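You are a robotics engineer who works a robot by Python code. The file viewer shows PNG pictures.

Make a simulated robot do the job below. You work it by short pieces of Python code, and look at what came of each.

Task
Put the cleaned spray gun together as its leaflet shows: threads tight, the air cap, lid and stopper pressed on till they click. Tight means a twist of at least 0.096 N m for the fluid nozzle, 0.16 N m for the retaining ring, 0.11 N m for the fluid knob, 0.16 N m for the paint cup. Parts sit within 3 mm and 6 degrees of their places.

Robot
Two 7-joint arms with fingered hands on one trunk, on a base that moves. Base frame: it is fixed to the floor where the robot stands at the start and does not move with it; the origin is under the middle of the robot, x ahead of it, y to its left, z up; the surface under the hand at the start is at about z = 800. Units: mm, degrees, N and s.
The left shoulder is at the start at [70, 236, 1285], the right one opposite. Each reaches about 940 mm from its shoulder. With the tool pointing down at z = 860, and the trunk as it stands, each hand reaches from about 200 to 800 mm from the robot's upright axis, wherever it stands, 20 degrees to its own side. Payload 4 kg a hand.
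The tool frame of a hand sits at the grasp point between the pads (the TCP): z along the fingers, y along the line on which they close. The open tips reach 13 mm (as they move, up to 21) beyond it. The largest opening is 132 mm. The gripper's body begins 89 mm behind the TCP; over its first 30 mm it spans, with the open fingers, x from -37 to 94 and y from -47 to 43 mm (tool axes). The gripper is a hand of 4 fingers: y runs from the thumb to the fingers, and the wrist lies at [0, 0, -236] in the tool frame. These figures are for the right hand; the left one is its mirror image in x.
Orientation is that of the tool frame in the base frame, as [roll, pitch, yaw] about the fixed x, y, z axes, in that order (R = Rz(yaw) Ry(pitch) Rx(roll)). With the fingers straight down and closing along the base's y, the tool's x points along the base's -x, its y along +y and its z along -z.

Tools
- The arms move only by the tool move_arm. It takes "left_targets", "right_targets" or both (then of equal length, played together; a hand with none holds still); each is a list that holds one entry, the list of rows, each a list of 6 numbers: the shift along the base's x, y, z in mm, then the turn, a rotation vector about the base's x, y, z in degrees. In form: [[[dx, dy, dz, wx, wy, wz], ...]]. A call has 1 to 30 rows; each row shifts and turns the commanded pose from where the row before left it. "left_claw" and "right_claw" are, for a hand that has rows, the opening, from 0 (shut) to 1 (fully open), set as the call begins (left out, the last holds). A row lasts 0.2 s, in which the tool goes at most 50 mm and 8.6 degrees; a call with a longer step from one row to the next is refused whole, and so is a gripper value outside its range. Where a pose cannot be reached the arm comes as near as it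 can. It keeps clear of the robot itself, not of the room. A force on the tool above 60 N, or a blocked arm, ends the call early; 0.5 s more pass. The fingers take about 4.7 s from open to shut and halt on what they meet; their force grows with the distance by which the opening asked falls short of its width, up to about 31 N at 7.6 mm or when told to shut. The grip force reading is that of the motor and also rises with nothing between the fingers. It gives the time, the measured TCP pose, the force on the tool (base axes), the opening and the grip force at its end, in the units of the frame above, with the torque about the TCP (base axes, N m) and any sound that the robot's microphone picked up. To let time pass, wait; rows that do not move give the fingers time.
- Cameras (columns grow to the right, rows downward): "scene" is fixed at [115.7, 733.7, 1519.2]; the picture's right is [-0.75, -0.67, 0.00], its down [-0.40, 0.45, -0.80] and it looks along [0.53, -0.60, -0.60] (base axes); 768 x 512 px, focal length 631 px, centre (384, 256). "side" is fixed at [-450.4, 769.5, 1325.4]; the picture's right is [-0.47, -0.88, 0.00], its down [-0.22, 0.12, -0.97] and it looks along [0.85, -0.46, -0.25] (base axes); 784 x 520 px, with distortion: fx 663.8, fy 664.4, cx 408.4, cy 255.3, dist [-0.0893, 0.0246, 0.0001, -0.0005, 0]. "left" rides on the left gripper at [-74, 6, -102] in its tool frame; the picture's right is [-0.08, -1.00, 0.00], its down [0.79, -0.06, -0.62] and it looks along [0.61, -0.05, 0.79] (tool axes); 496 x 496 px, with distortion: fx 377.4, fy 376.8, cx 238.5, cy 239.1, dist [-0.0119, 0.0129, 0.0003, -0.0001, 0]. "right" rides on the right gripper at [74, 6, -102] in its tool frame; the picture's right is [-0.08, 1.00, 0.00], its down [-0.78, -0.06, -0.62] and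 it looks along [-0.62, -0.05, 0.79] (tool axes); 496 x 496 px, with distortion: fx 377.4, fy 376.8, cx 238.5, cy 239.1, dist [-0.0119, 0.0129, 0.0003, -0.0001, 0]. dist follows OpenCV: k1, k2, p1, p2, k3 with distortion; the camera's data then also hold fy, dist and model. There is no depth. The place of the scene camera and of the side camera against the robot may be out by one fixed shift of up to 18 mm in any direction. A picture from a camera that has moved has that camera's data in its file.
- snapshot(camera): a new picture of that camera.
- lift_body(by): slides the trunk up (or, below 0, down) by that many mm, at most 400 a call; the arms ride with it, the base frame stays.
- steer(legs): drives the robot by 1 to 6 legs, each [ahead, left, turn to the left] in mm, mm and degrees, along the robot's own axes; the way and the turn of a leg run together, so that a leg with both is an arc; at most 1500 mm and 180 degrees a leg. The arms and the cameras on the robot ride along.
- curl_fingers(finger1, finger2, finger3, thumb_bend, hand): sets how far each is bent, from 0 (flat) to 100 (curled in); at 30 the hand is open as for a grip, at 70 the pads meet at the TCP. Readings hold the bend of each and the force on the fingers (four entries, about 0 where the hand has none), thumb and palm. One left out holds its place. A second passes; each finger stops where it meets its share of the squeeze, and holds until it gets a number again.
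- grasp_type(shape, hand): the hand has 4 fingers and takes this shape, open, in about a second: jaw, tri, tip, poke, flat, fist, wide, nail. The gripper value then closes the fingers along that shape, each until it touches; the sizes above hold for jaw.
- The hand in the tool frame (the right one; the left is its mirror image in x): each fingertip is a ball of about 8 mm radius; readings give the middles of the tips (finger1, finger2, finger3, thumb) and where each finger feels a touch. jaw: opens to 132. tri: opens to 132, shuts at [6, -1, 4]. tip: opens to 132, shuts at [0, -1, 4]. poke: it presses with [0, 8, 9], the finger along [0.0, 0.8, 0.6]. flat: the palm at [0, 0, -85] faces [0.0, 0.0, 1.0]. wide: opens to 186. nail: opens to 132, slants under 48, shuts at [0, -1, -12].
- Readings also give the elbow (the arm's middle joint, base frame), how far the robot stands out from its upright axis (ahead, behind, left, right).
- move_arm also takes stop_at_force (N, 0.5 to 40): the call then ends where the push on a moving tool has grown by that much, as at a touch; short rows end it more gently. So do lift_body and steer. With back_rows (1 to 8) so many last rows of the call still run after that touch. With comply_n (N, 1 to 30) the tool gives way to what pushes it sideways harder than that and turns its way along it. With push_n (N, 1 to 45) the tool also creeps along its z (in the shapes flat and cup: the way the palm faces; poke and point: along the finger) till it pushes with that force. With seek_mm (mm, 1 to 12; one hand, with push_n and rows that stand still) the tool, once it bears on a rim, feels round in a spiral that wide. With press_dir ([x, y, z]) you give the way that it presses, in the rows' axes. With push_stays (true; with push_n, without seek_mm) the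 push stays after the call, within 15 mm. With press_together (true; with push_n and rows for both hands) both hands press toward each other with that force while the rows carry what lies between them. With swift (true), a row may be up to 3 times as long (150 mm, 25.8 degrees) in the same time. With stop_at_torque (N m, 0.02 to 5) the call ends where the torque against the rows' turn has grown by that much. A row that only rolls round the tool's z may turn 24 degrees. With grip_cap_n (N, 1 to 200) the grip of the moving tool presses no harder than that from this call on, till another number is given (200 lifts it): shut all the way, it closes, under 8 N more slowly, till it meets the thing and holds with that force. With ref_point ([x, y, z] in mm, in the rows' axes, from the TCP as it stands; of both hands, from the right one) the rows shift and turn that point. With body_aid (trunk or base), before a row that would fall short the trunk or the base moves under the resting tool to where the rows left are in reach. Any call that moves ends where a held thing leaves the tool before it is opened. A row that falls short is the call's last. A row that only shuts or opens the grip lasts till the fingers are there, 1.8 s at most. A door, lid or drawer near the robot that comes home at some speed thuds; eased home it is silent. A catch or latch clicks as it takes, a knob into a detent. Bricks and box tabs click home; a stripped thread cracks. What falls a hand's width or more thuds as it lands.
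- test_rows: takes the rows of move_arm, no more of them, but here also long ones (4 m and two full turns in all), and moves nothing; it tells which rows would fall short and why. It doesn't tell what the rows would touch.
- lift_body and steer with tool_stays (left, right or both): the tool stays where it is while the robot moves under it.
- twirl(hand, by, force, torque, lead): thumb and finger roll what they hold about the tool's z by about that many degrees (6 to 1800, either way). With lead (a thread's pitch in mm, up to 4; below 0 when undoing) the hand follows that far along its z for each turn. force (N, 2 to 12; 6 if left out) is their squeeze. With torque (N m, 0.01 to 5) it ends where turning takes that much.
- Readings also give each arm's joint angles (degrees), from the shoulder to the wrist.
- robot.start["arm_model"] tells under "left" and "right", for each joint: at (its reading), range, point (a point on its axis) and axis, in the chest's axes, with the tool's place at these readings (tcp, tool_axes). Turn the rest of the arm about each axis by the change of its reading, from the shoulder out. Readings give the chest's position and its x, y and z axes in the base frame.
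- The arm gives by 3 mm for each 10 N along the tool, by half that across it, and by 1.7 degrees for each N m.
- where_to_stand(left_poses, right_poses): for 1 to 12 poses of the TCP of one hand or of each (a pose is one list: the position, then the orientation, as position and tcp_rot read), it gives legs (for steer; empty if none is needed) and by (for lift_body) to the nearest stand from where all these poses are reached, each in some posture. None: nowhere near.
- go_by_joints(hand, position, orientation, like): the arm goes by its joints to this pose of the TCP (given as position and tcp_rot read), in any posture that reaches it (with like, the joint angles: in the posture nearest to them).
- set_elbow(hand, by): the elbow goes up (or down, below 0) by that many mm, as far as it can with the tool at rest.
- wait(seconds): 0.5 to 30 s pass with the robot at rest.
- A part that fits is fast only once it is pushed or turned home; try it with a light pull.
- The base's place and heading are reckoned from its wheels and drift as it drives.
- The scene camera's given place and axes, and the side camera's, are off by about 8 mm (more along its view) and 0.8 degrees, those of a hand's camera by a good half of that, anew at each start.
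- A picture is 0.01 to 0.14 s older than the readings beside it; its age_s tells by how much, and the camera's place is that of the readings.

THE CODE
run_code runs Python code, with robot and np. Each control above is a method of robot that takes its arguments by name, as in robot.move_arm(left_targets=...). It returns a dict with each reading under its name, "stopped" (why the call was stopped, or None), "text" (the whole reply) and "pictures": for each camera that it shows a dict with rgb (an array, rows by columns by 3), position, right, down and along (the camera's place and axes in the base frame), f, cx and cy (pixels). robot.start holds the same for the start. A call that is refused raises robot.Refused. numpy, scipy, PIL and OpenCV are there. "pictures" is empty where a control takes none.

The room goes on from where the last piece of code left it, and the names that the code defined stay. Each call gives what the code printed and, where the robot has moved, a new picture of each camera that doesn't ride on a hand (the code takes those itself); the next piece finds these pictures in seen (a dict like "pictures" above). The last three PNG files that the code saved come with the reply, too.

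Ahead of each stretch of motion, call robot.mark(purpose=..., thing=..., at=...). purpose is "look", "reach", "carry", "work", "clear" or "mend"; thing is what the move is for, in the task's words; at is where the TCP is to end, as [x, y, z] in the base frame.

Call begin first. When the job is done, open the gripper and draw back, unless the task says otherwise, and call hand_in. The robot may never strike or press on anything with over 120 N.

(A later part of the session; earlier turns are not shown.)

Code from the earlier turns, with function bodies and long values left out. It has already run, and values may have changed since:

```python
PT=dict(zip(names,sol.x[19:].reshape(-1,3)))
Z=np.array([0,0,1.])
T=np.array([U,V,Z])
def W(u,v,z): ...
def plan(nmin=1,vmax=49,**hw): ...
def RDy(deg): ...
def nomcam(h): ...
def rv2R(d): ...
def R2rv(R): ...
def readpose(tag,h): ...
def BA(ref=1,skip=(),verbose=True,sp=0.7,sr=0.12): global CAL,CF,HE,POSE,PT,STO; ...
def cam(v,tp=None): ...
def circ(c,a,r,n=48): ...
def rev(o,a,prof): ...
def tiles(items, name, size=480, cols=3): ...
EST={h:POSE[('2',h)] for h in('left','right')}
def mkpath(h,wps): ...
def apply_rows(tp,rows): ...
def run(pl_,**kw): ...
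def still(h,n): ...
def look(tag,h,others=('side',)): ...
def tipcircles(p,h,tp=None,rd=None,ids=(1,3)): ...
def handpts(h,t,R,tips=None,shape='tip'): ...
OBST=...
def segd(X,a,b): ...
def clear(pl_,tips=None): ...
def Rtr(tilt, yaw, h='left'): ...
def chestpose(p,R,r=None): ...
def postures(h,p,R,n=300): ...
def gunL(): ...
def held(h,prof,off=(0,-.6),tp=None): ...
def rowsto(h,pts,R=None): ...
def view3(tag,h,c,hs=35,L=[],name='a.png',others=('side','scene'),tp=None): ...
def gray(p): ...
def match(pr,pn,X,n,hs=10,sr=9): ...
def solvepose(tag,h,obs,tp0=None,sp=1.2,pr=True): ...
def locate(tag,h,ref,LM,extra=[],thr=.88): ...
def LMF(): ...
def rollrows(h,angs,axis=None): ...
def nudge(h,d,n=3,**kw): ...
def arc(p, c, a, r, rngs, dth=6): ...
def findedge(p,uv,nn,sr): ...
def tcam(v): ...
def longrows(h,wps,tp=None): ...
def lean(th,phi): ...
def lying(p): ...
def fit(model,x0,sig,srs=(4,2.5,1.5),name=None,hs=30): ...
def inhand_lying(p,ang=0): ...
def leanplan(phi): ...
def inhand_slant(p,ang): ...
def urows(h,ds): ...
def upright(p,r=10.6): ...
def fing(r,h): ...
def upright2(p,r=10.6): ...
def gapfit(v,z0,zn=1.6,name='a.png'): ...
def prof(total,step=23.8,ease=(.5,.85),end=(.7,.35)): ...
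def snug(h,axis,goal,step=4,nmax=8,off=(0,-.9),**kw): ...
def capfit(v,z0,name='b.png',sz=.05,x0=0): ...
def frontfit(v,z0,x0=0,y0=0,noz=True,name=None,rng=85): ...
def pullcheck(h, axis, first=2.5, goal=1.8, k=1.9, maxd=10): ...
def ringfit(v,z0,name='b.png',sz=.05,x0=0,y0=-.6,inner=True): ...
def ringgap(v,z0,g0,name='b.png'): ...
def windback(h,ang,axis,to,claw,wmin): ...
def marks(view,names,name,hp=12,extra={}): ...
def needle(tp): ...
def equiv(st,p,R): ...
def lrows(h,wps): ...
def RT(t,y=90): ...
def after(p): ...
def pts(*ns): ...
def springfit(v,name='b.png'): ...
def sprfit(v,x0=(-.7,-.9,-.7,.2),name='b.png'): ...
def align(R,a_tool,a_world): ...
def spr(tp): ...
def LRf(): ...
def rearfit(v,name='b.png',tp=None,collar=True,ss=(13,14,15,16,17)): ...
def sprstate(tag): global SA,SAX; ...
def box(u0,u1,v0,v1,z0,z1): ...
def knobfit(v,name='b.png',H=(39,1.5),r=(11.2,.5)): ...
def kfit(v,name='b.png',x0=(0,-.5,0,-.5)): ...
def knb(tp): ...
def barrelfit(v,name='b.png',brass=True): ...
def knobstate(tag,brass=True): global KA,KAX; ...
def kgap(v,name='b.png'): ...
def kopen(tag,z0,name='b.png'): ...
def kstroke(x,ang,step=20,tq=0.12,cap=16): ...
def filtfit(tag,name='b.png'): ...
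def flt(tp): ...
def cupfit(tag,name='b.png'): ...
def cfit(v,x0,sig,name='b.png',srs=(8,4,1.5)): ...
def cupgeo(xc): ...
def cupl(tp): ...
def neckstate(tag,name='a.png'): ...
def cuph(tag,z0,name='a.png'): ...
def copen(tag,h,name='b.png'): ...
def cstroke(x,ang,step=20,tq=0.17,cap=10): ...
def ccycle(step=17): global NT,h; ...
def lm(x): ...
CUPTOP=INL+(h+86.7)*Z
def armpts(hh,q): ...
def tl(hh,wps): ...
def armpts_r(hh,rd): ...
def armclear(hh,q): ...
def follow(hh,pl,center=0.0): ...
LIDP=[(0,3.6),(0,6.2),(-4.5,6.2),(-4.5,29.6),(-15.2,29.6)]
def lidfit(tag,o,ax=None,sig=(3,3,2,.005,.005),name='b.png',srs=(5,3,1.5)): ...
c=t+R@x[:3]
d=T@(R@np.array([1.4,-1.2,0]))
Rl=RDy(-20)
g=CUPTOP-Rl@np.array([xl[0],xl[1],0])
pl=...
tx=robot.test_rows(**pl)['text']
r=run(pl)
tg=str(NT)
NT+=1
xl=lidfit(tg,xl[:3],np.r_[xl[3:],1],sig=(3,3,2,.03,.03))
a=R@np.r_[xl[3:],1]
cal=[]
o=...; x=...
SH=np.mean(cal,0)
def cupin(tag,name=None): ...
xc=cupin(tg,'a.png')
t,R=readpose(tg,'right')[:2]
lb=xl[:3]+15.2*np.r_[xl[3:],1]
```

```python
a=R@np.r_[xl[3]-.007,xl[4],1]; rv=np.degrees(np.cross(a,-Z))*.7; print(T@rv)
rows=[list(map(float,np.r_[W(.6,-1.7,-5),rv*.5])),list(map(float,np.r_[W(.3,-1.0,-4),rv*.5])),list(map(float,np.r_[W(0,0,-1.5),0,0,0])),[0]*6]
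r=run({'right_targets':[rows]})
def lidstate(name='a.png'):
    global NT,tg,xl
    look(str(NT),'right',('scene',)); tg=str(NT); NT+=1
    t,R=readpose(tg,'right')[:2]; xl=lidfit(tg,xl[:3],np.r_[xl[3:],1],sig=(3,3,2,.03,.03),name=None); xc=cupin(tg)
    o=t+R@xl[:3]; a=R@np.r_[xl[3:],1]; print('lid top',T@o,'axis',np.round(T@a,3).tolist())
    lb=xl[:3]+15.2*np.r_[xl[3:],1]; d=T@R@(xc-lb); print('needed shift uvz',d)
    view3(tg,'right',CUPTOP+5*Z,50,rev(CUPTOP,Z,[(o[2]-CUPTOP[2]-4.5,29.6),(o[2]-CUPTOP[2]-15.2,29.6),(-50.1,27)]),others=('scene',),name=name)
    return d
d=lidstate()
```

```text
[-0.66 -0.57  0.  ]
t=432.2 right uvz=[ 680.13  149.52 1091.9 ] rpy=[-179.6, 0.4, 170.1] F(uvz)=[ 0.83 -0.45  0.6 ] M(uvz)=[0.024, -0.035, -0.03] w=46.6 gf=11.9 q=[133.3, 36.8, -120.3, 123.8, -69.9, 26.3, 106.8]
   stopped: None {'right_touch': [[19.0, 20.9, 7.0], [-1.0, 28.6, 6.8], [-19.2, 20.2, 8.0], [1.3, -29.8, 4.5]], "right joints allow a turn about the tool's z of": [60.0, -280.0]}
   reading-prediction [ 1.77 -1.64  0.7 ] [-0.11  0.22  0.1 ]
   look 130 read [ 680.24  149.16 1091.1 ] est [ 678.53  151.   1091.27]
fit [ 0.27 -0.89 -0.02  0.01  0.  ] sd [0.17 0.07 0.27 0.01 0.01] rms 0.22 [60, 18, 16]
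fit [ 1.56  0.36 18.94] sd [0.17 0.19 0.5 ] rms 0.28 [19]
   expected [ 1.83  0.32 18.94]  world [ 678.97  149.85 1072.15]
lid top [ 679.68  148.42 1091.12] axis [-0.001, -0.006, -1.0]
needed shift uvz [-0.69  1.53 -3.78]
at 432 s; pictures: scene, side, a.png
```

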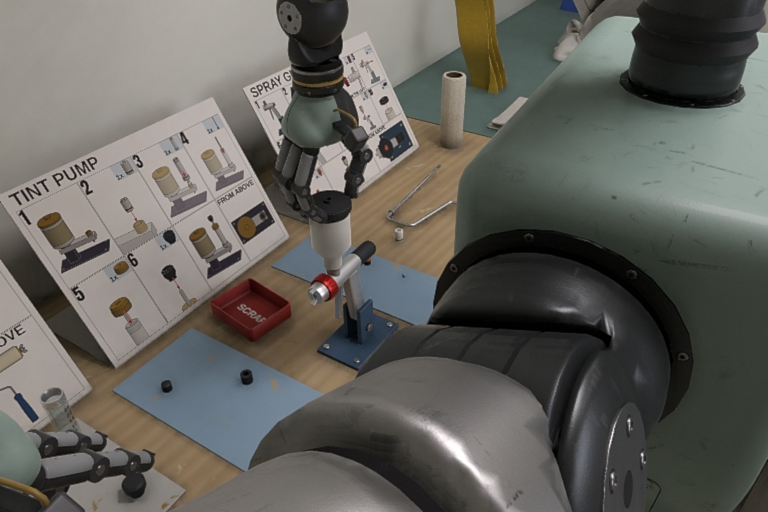

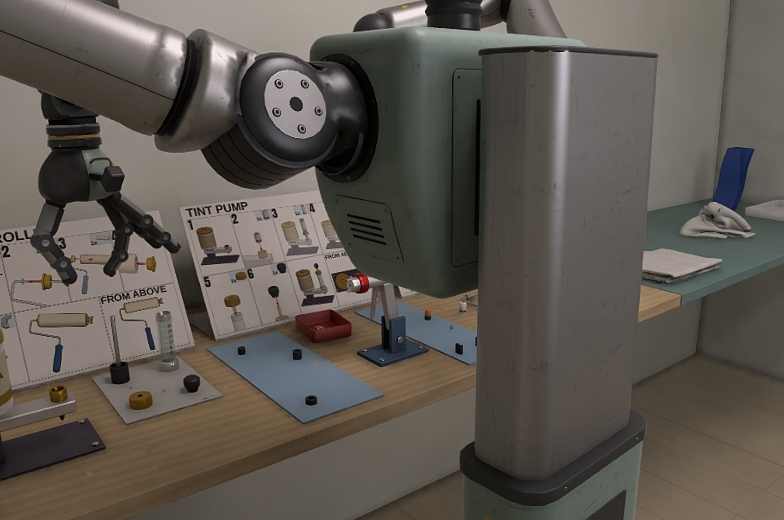

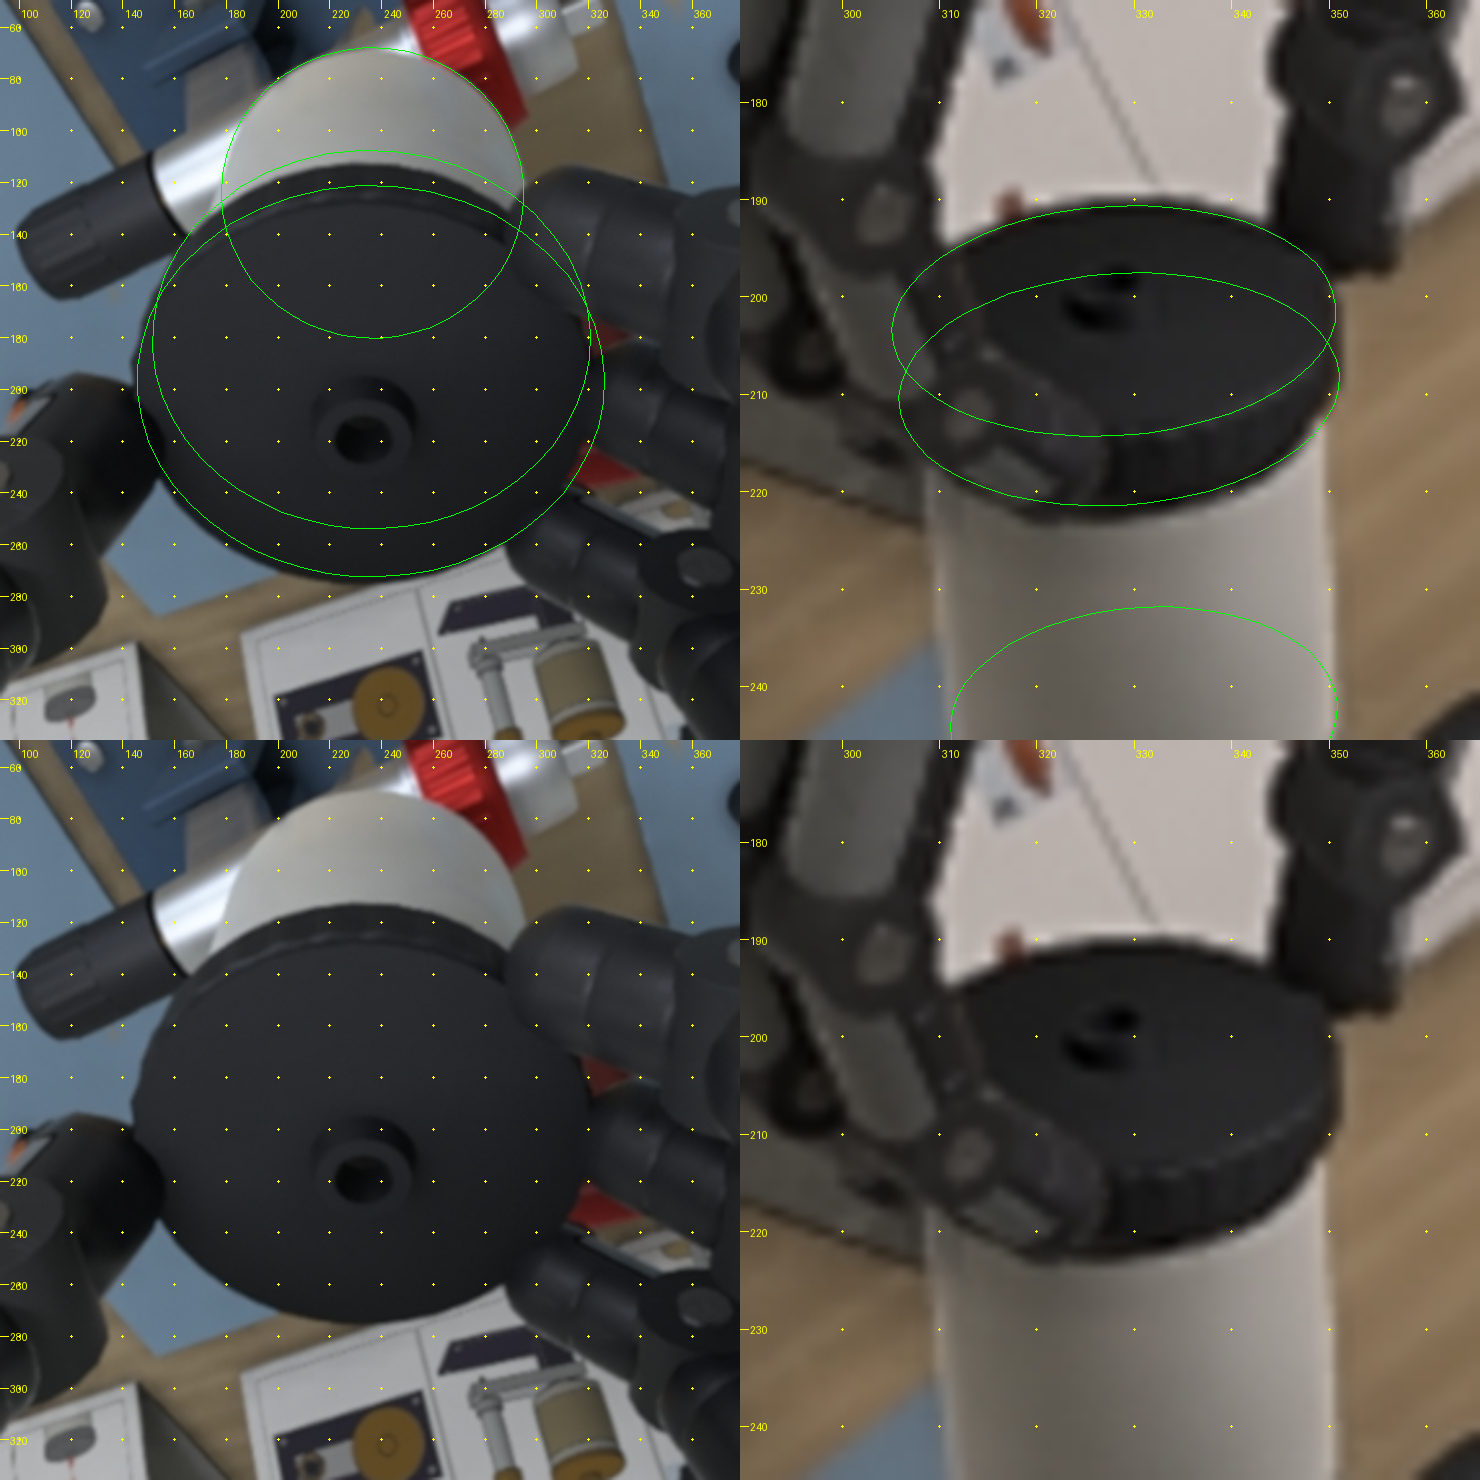

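```python
EST['right']=(readpose(tg,'right')[0],EST['right'][1])
r=run(urows('right',[(-.7,1.3,-1),(0,0,-1)]+[(0,0,-1.2)]*9),stop_at_force=3,grip_cap_n=18); fing(r,'right')
d=lidstate()
```

```text
t=434.7 right uvz=[ 678.47  152.16 1080.8 ] rpy=[-179.6, 0.5, 170.1] F(uvz)=[ 0.79 -0.14  1.3 ] M(uvz)=[0.049, -0.009, -0.03] w=45.9 gf=17.8 q=[131.9, 36.8, -120.6, 124.3, -69.2, 24.5, 107.4]
   stopped: None {'right_touch': [[19.6, 20.3, 7.4], [-1.4, 28.0, 6.1], [-19.0, 20.9, 6.2], [0.9, -28.7, 4.8]], "right joints allow a turn about the tool's z of": [60.0, -280.0]}
   reading-prediction [-1.07  1.7   2.5 ] [-0.09  0.01  0.05]
   tips [[22.7, 25.3, 6.1], [0.9, 35.2, 4.8], [-23.7, 24.2, 5.4], [0.2, -36.1, 3.8]] [60.0, 54.0, 60.0, 54.0] [6.4, 5.9, 5.7, 0.0, 16.2, 0.0]
   look 131 read [ 679.08  150.27 1080.07] est [ 679.43  150.63 1078.55]
fit [ 0.29 -0.78  0.11 -0.    0.  ] sd [0.17 0.07 0.28 0.01 0.01] rms 0.21 [60, 15, 16]
fit [ 0.31 -0.28  7.91] sd [0.18 0.19 0.5 ] rms 0.28 [19]
   expected [ 0.29 -0.4   7.93]  world [ 678.73  150.03 1072.15]
lid top [ 678.53  149.63 1079.96] axis [0.007, -0.007, -1.0]
needed shift uvz [0.1  0.51 7.39]
at 435 s; pictures: scene, side, a.png
```

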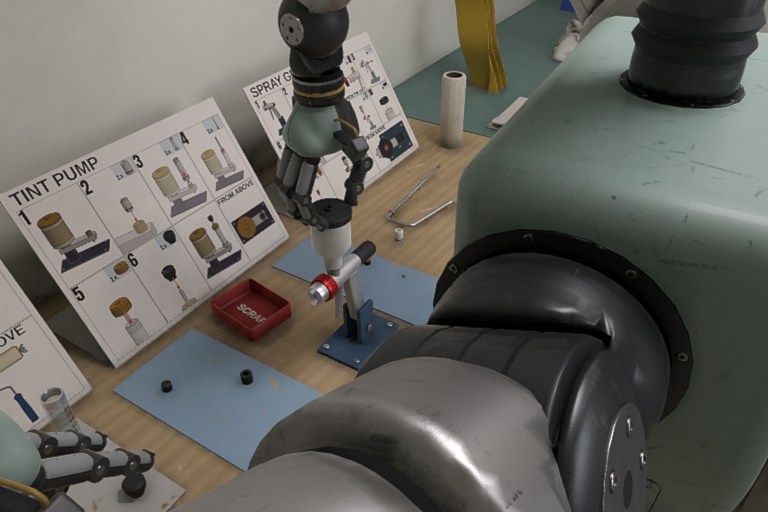

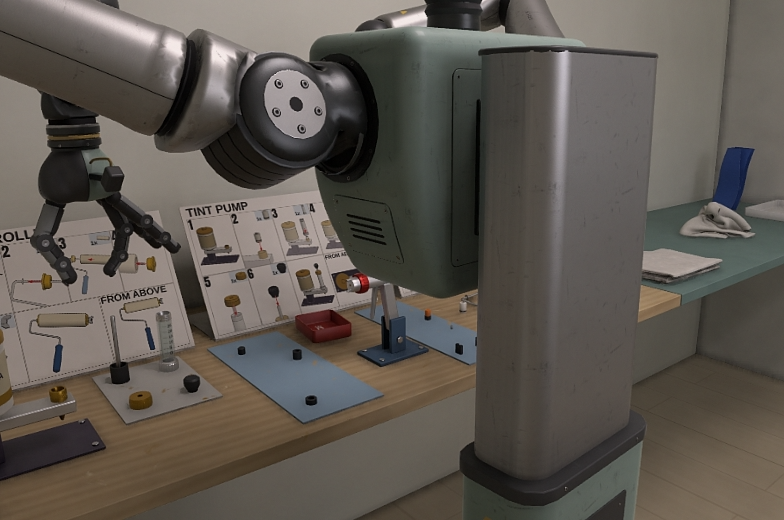

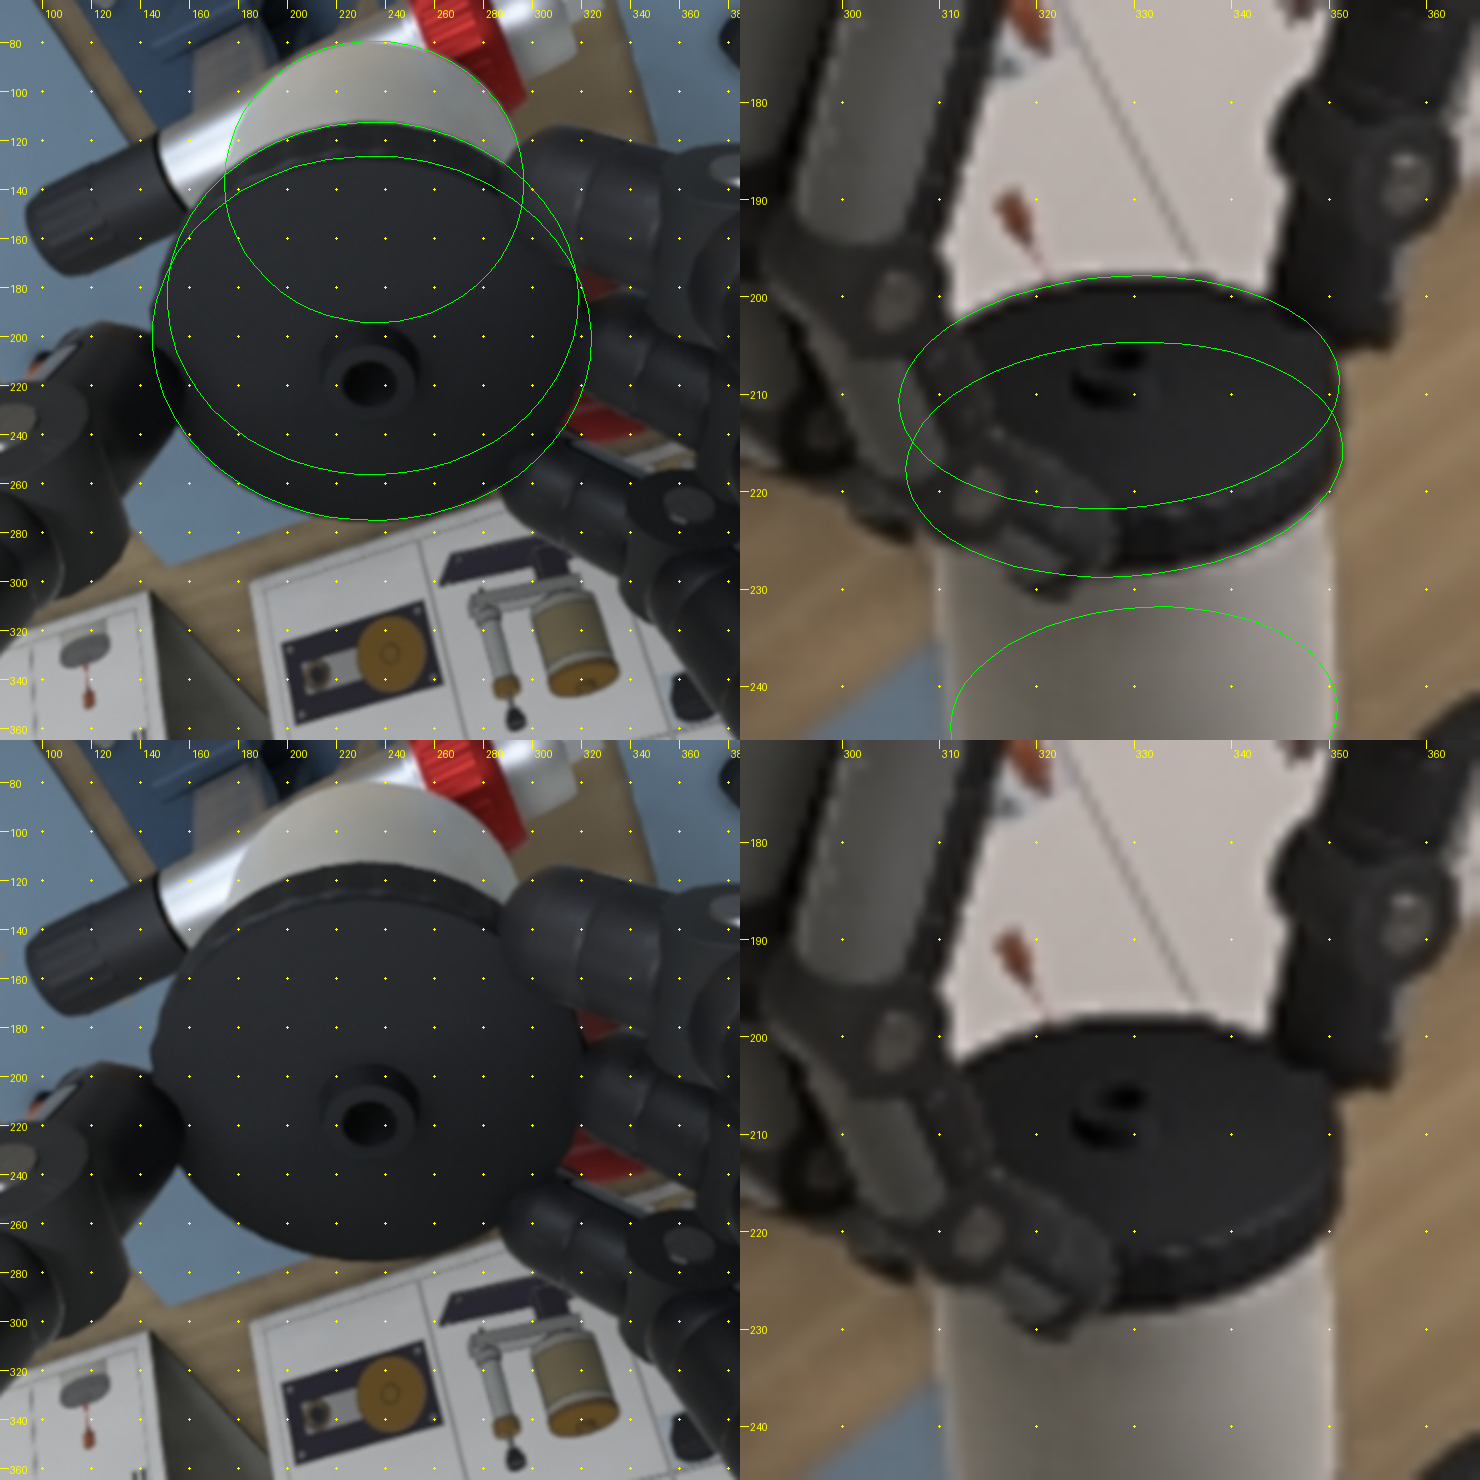

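```python
robot.mark(purpose='work',thing='lid',at=list(map(float,W(679,150.3,1078))))
r=run(still('right',6),push_n=14,press_dir=[0,0,-1]); fing(r,'right'); print(r['text'])
d=lidstate()
```

```text
t=436.0 right uvz=[ 678.17  150.49 1077.6 ] rpy=[-179.8, 0.7, 170.0] F(uvz)=[ 0.73  0.68 13.7 ] M(uvz)=[0.034, -0.037, 0.03] w=46.4 gf=18.2 q=[131.3, 36.9, -120.7, 124.2, -69.0, 23.9, 107.2]
   stopped: None {'left_mean force': [-0.17, 0.04, -0.01], 'right_mean force': [0.16, 0.3, 9.59], 'right_touch': [[20.1, 19.7, 6.1], [-0.4, 28.8, 5.7], [-20.0, 21.2, 5.9], [0.1, -29.6, 5.2]], "right joints allow a turn about the tool's z of": [60.0, -280.0], 'heard': 'snap'}
   reading-prediction [-1.27 -0.14 -0.95] [ 0.07 -0.25 -0.07]
   tips [[22.7, 25.3, 6.1], [0.9, 35.2, 4.8], [-23.7, 24.2, 5.4], [0.2, -36.1, 3.8]] [60.0, 55.0, 60.0, 53.0] [8.0, 6.9, 7.3, 0.0, 19.4, 0.0]
t: 436.0
left_position: [425.0, 748.7, 1100.0]
left_tcp_rot: [-179.9, 0.2, 19.4]
left_contact_force: [0.0, 0.3, -0.2]
left_mean force: [-0.17, 0.04, -0.01]
left_ft_torque: [-0.01, -0.04, 0.01]
left_gripper_width: 32.9
left_finger_force: 0.1
left_shape: tip
left_bend: [1.0, 60.0, 1.0, 60.0]
left_finger forces: [0.0, 0.0, 0.0, 0.0, 0.0, 0.0]
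left_fingertips: [[-22.7, 102.7, -12.6], [0.0, 24.0, 4.8], [23.7, 102.4, -11.8], [0.4, -25.8, 4.1]]
left_joint angles: [-19.5, 113.2, 38.3, 138.7, -83.9, 26.8, 66.7]
left_elbow: [177.1, 897.6, 1423.6]
right_position: [640.8, 268.2, 1077.6]
right_tcp_rot: [-179.8, 0.7, 170.0]
right_contact_force: [0.6, 0.8, 13.7]
right_mean force: [0.16, 0.3, 9.59]
right_ft_torque: [0.04, -0.03, 0.03]
right_gripper_width: 46.4
right_finger_force: 18.2
right_shape: jaw
right_bend: [60.0, 55.0, 60.0, 53.0]
right_finger forces: [8.0, 6.9, 7.3, 0.0, 19.4, 0.0]
right_fingertips: [[22.7, 25.3, 6.1], [0.9, 35.2, 4.8], [-23.7, 24.2, 5.4], [0.2, -36.1, 3.8]]
right_touch: [[20.1, 19.7, 6.1], [-0.4, 28.8, 5.7], [-20.0, 21.2, 5.9], [0.1, -29.6, 5.2]]
right_joint angles: [131.3, 36.9, -120.7, 124.2, -69.0, 23.9, 107.2]
right_elbow: [569.3, -1.1, 1465.0]
right joints allow a turn about the tool's z of: [60.0, -280.0]
trunk travel left (down, up): [-762.0, 178.0]
robot x, y, heading: [168.6, 327.0, 14.1]
stands out: [495.0, 288.0, 627.0, 500.0]
chest position: [174.7, 334.0, 1283.7]
chest axes: [[0.9691, 0.2468, -0.0016], [-0.2468, 0.9691, -0.0011], [0.0013, 0.0015, 1.0]]
heard: snap
   look 132 read [ 679.24  149.77 1077.2 ] est [ 678.17  150.49 1077.6 ]
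fit [ 0.33 -1.13 -1.54  0.01  0.02] sd [0.17 0.07 0.28 0.01 0.01] rms 0.24 [60, 18, 15]
fit [ 0.43 -1.02  5.04] sd [0.17 0.18 0.49] rms 0.27 [19]
   expected [ 0.61 -0.04  5.06]  world [ 678.53  148.92 1072.16]
lid top [ 678.52  148.84 1078.75] axis [0.007, 0.014, -1.0]
needed shift uvz [-0.1  -0.13  8.62]
at 436 s; pictures: scene, side, a.png
```

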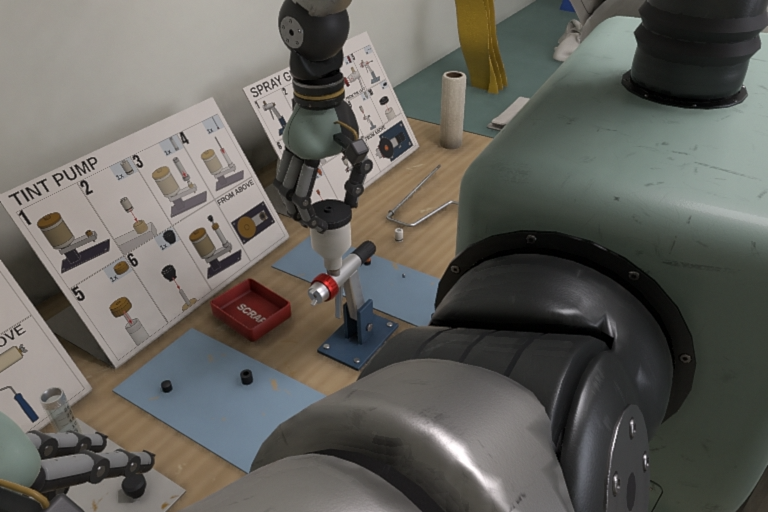

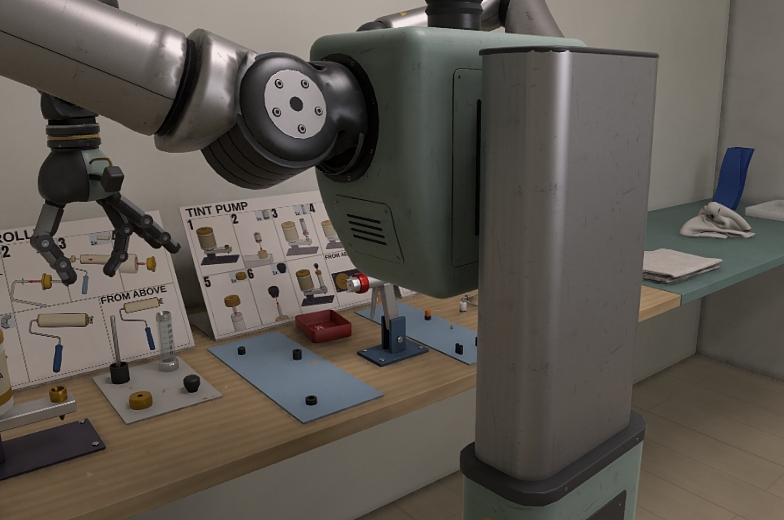

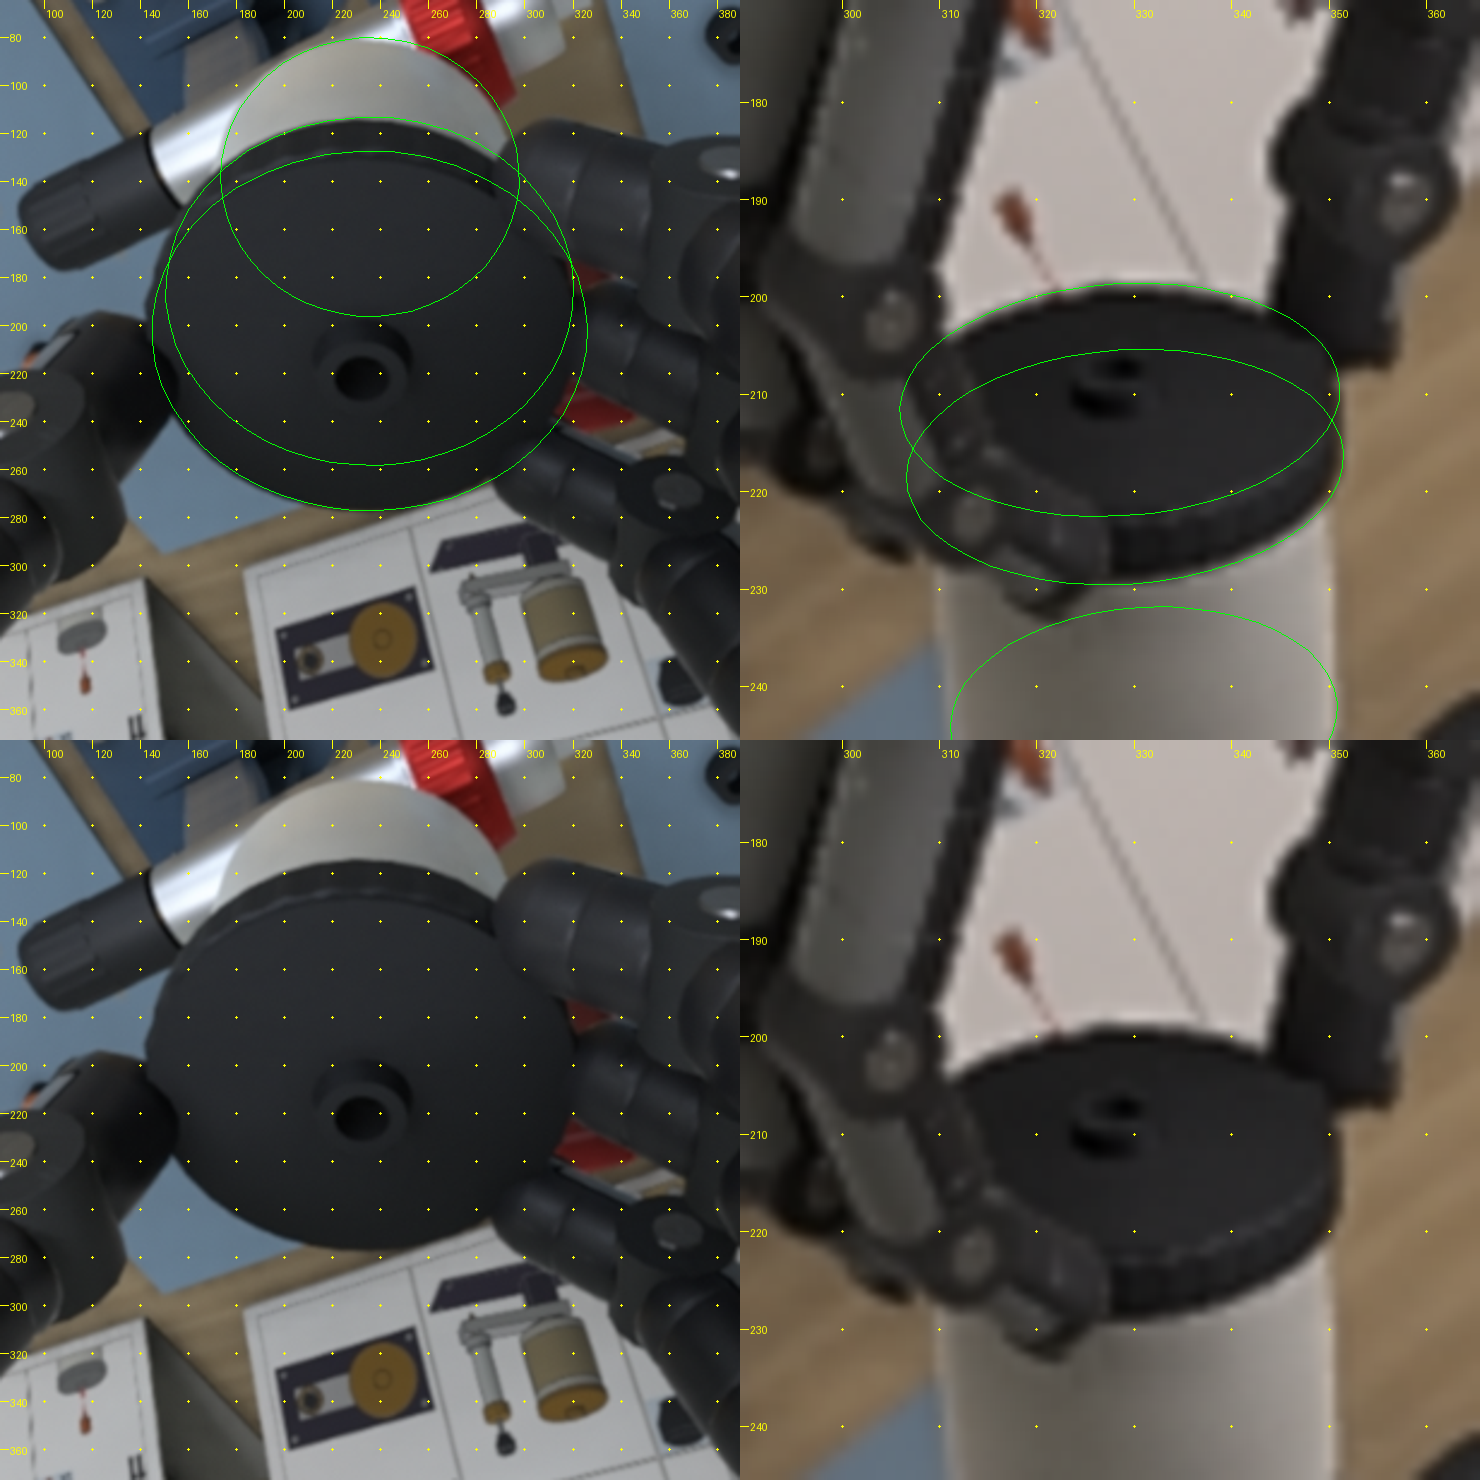

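```python
r=pullcheck('right',Z,first=2.5,goal=1.8,k=1.9,maxd=10)
d=lidstate()
```

```text
t=436.9 right uvz=[ 678.09  150.6  1078.1 ] rpy=[-179.9, 0.7, 170.0] F(uvz)=[ 0.83 -0.45  9.5 ] M(uvz)=[0.046, 0.032, -0.01] w=46.4 gf=17.5 q=[131.4, 37.0, -120.5, 124.3, -69.1, 23.9, 107.4]
   stopped: None {'left_mean force': [-0.26, -0.01, 0.06], 'right_mean force': [0.94, -0.86, 8.9], 'right_touch': [[19.1, 20.4, 6.0], [-0.9, 27.9, 5.6], [-19.5, 21.0, 6.3], [1.3, -29.6, 4.6]], "right joints allow a turn about the tool's z of": [60.0, -280.0]}
   reading-prediction [-0.08  0.12 -2.  ] [ 0.09 -0.03  0.  ]
   pull 2.5 mm force 8.9
t=437.8 right uvz=[ 678.47  151.04 1078.8 ] rpy=[-179.9, 0.6, 170.0] F(uvz)=[ 3.38  0.71 -0.7 ] M(uvz)=[0.069, -0.012, -0.03] w=46.2 gf=18.3 q=[131.6, 37.2, -120.3, 124.6, -69.3, 24.1, 107.5]
   stopped: None {'left_mean force': [0.09, -0.19, -0.24], 'right_mean force': [2.59, 1.68, -0.47], 'right_touch': [[20.1, 20.1, 6.6], [-0.3, 28.4, 6.3], [-19.4, 21.2, 5.8], [1.1, -30.6, 4.8]], "right joints allow a turn about the tool's z of": [60.0, -280.0]}
   reading-prediction [ 0.31  0.54 -6.73] [0.08 0.08 0.  ]
   pull 8.1 mm force -0.47
t=438.7 right uvz=[ 680.21  150.52 1079.2 ] rpy=[-179.8, 0.6, 170.0] F(uvz)=[ 1.7   2.13 -1.1 ] M(uvz)=[-0.048, 0.07, -0.03] w=45.5 gf=17.7 q=[131.7, 37.1, -120.3, 124.4, -69.4, 24.3, 107.3]
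   stopped: None {'left_mean force': [-0.08, -0.46, 0.05], 'right_mean force': [1.02, 2.12, -1.89], 'right_touch': [[19.9, 20.4, 7.0], [-0.8, 27.9, 7.1], [-19.0, 21.2, 6.2], [1.2, -28.6, 6.1]], "right joints allow a turn about the tool's z of": [60.0, -280.0]}
   reading-prediction [ 1.74 -0.52 -0.3 ] [-0.09  0.03 -0.  ]
   pull 8.8 mm force -1.89
   look 133 read [ 680.01  150.13 1079.96] est [ 678.64  150.99 1079.47]
fit [ 0.29 -0.73  0.9   0.02  0.02] sd [0.16 0.07 0.27 0.01 0.01] rms 0.22 [60, 19, 16]
fit [ 0.41 -0.48  7.79] sd [0.17 0.19 0.5 ] rms 0.32 [20]
   expected [ 1.22 -0.62  7.81]  world [ 679.51  149.76 1072.17]
lid top [ 679.49  149.53 1079.06] axis [-0.004, 0.015, -1.0]
needed shift uvz [0.08 0.01 8.31]
at 439 s; pictures: scene, side, a.png
```

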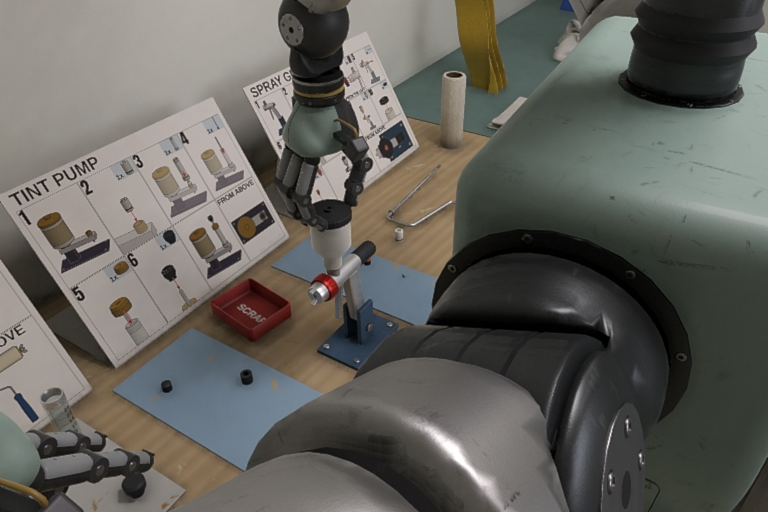

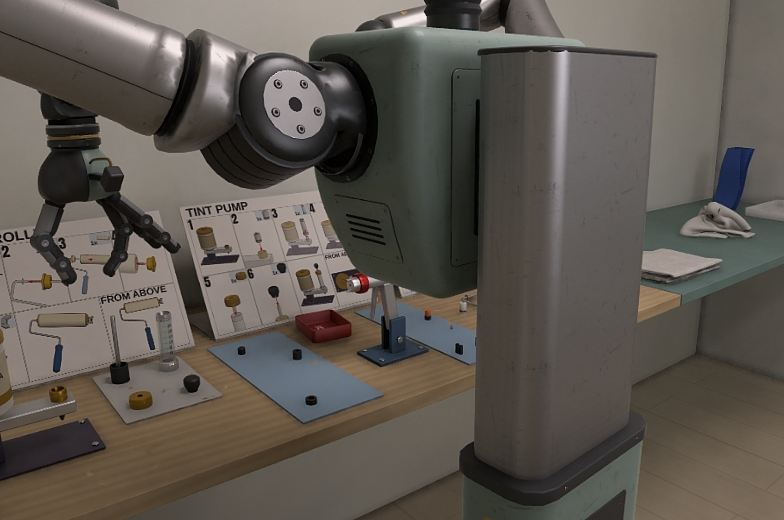

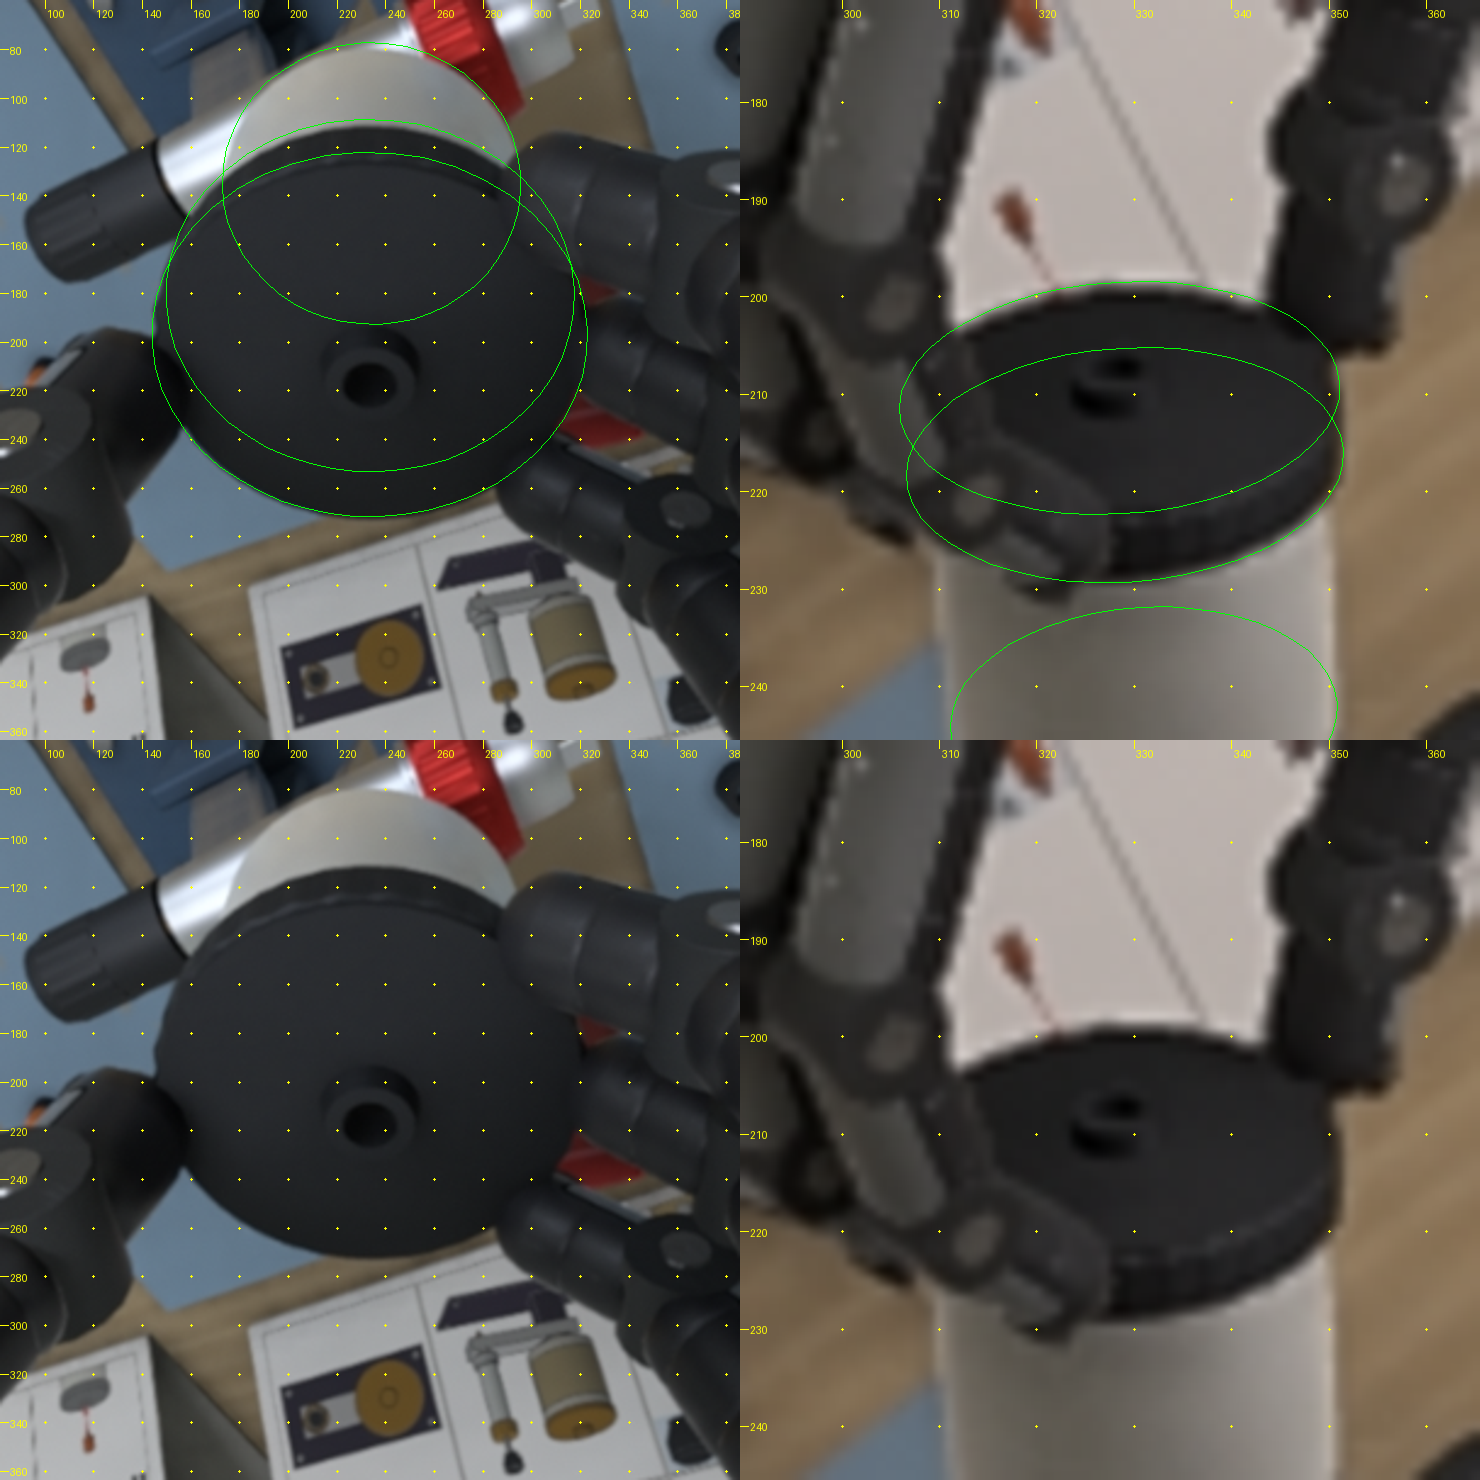

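```python
s=PT['stopper']
vs=['42_left','39_left','71_right','56_left','124_side']
cs=[cam(k) for k in vs]
def sm(x):
    r_,L_,rh,Lh=x[:4]; out=[]
    for i,p in enumerate(cs):
        o=s+x[4+3*i:7+3*i]
        out+=[(p,o,Z,r_,[(95,265)]),(p,o-L_*Z,Z,r_,[(-70,70)]),(p,o-Lh*Z,Z,rh,[(-85,85)])]
    return out
x=fit(sm,[6,14,7.3,21.8]+[0]*15,[1,2,1,1]+[.7]*15,srs=(3,2,1.5))
print(x[:4],(x[4:].reshape(-1,3)@T.T).mean(0))
def spare(yaw):
    R=RDy(yaw); return [circ(s+R@np.array([sx,y_,12]),Z,9) for sx in(-23,23) for y_ in (78,100)]
tiles([(cam(k),s,170,spare(90),.8) for k in ['71_right','124_side','125_scene','115_right']],'a.png',size=700,cols=2)
```

```text
fit [ 6.03 12.43  7.01 20.86 -0.08 -0.21 -0.17 -0.18  0.42 -0.24  0.14 -0.12  0.03 -1.36 -1.13  0.87 -0.07  0.29 -0.57] sd [0.11 0.28 0.15 0.26 0.53 0.13 0.42 0.51 0.14 0.45 0.15 0.21 0.68 0.3  0.57 0.38 0.63 0.54 0.39] rms 0.23 [29, 24, 27, 29, 24, 29, 29, 24, 27, 29, 22, 29, 26, 21, 29]
[ 6.03 12.43  7.01 20.86] [-0.33 -0.09 -0.02]
at 439 s; pictures: a.png
```

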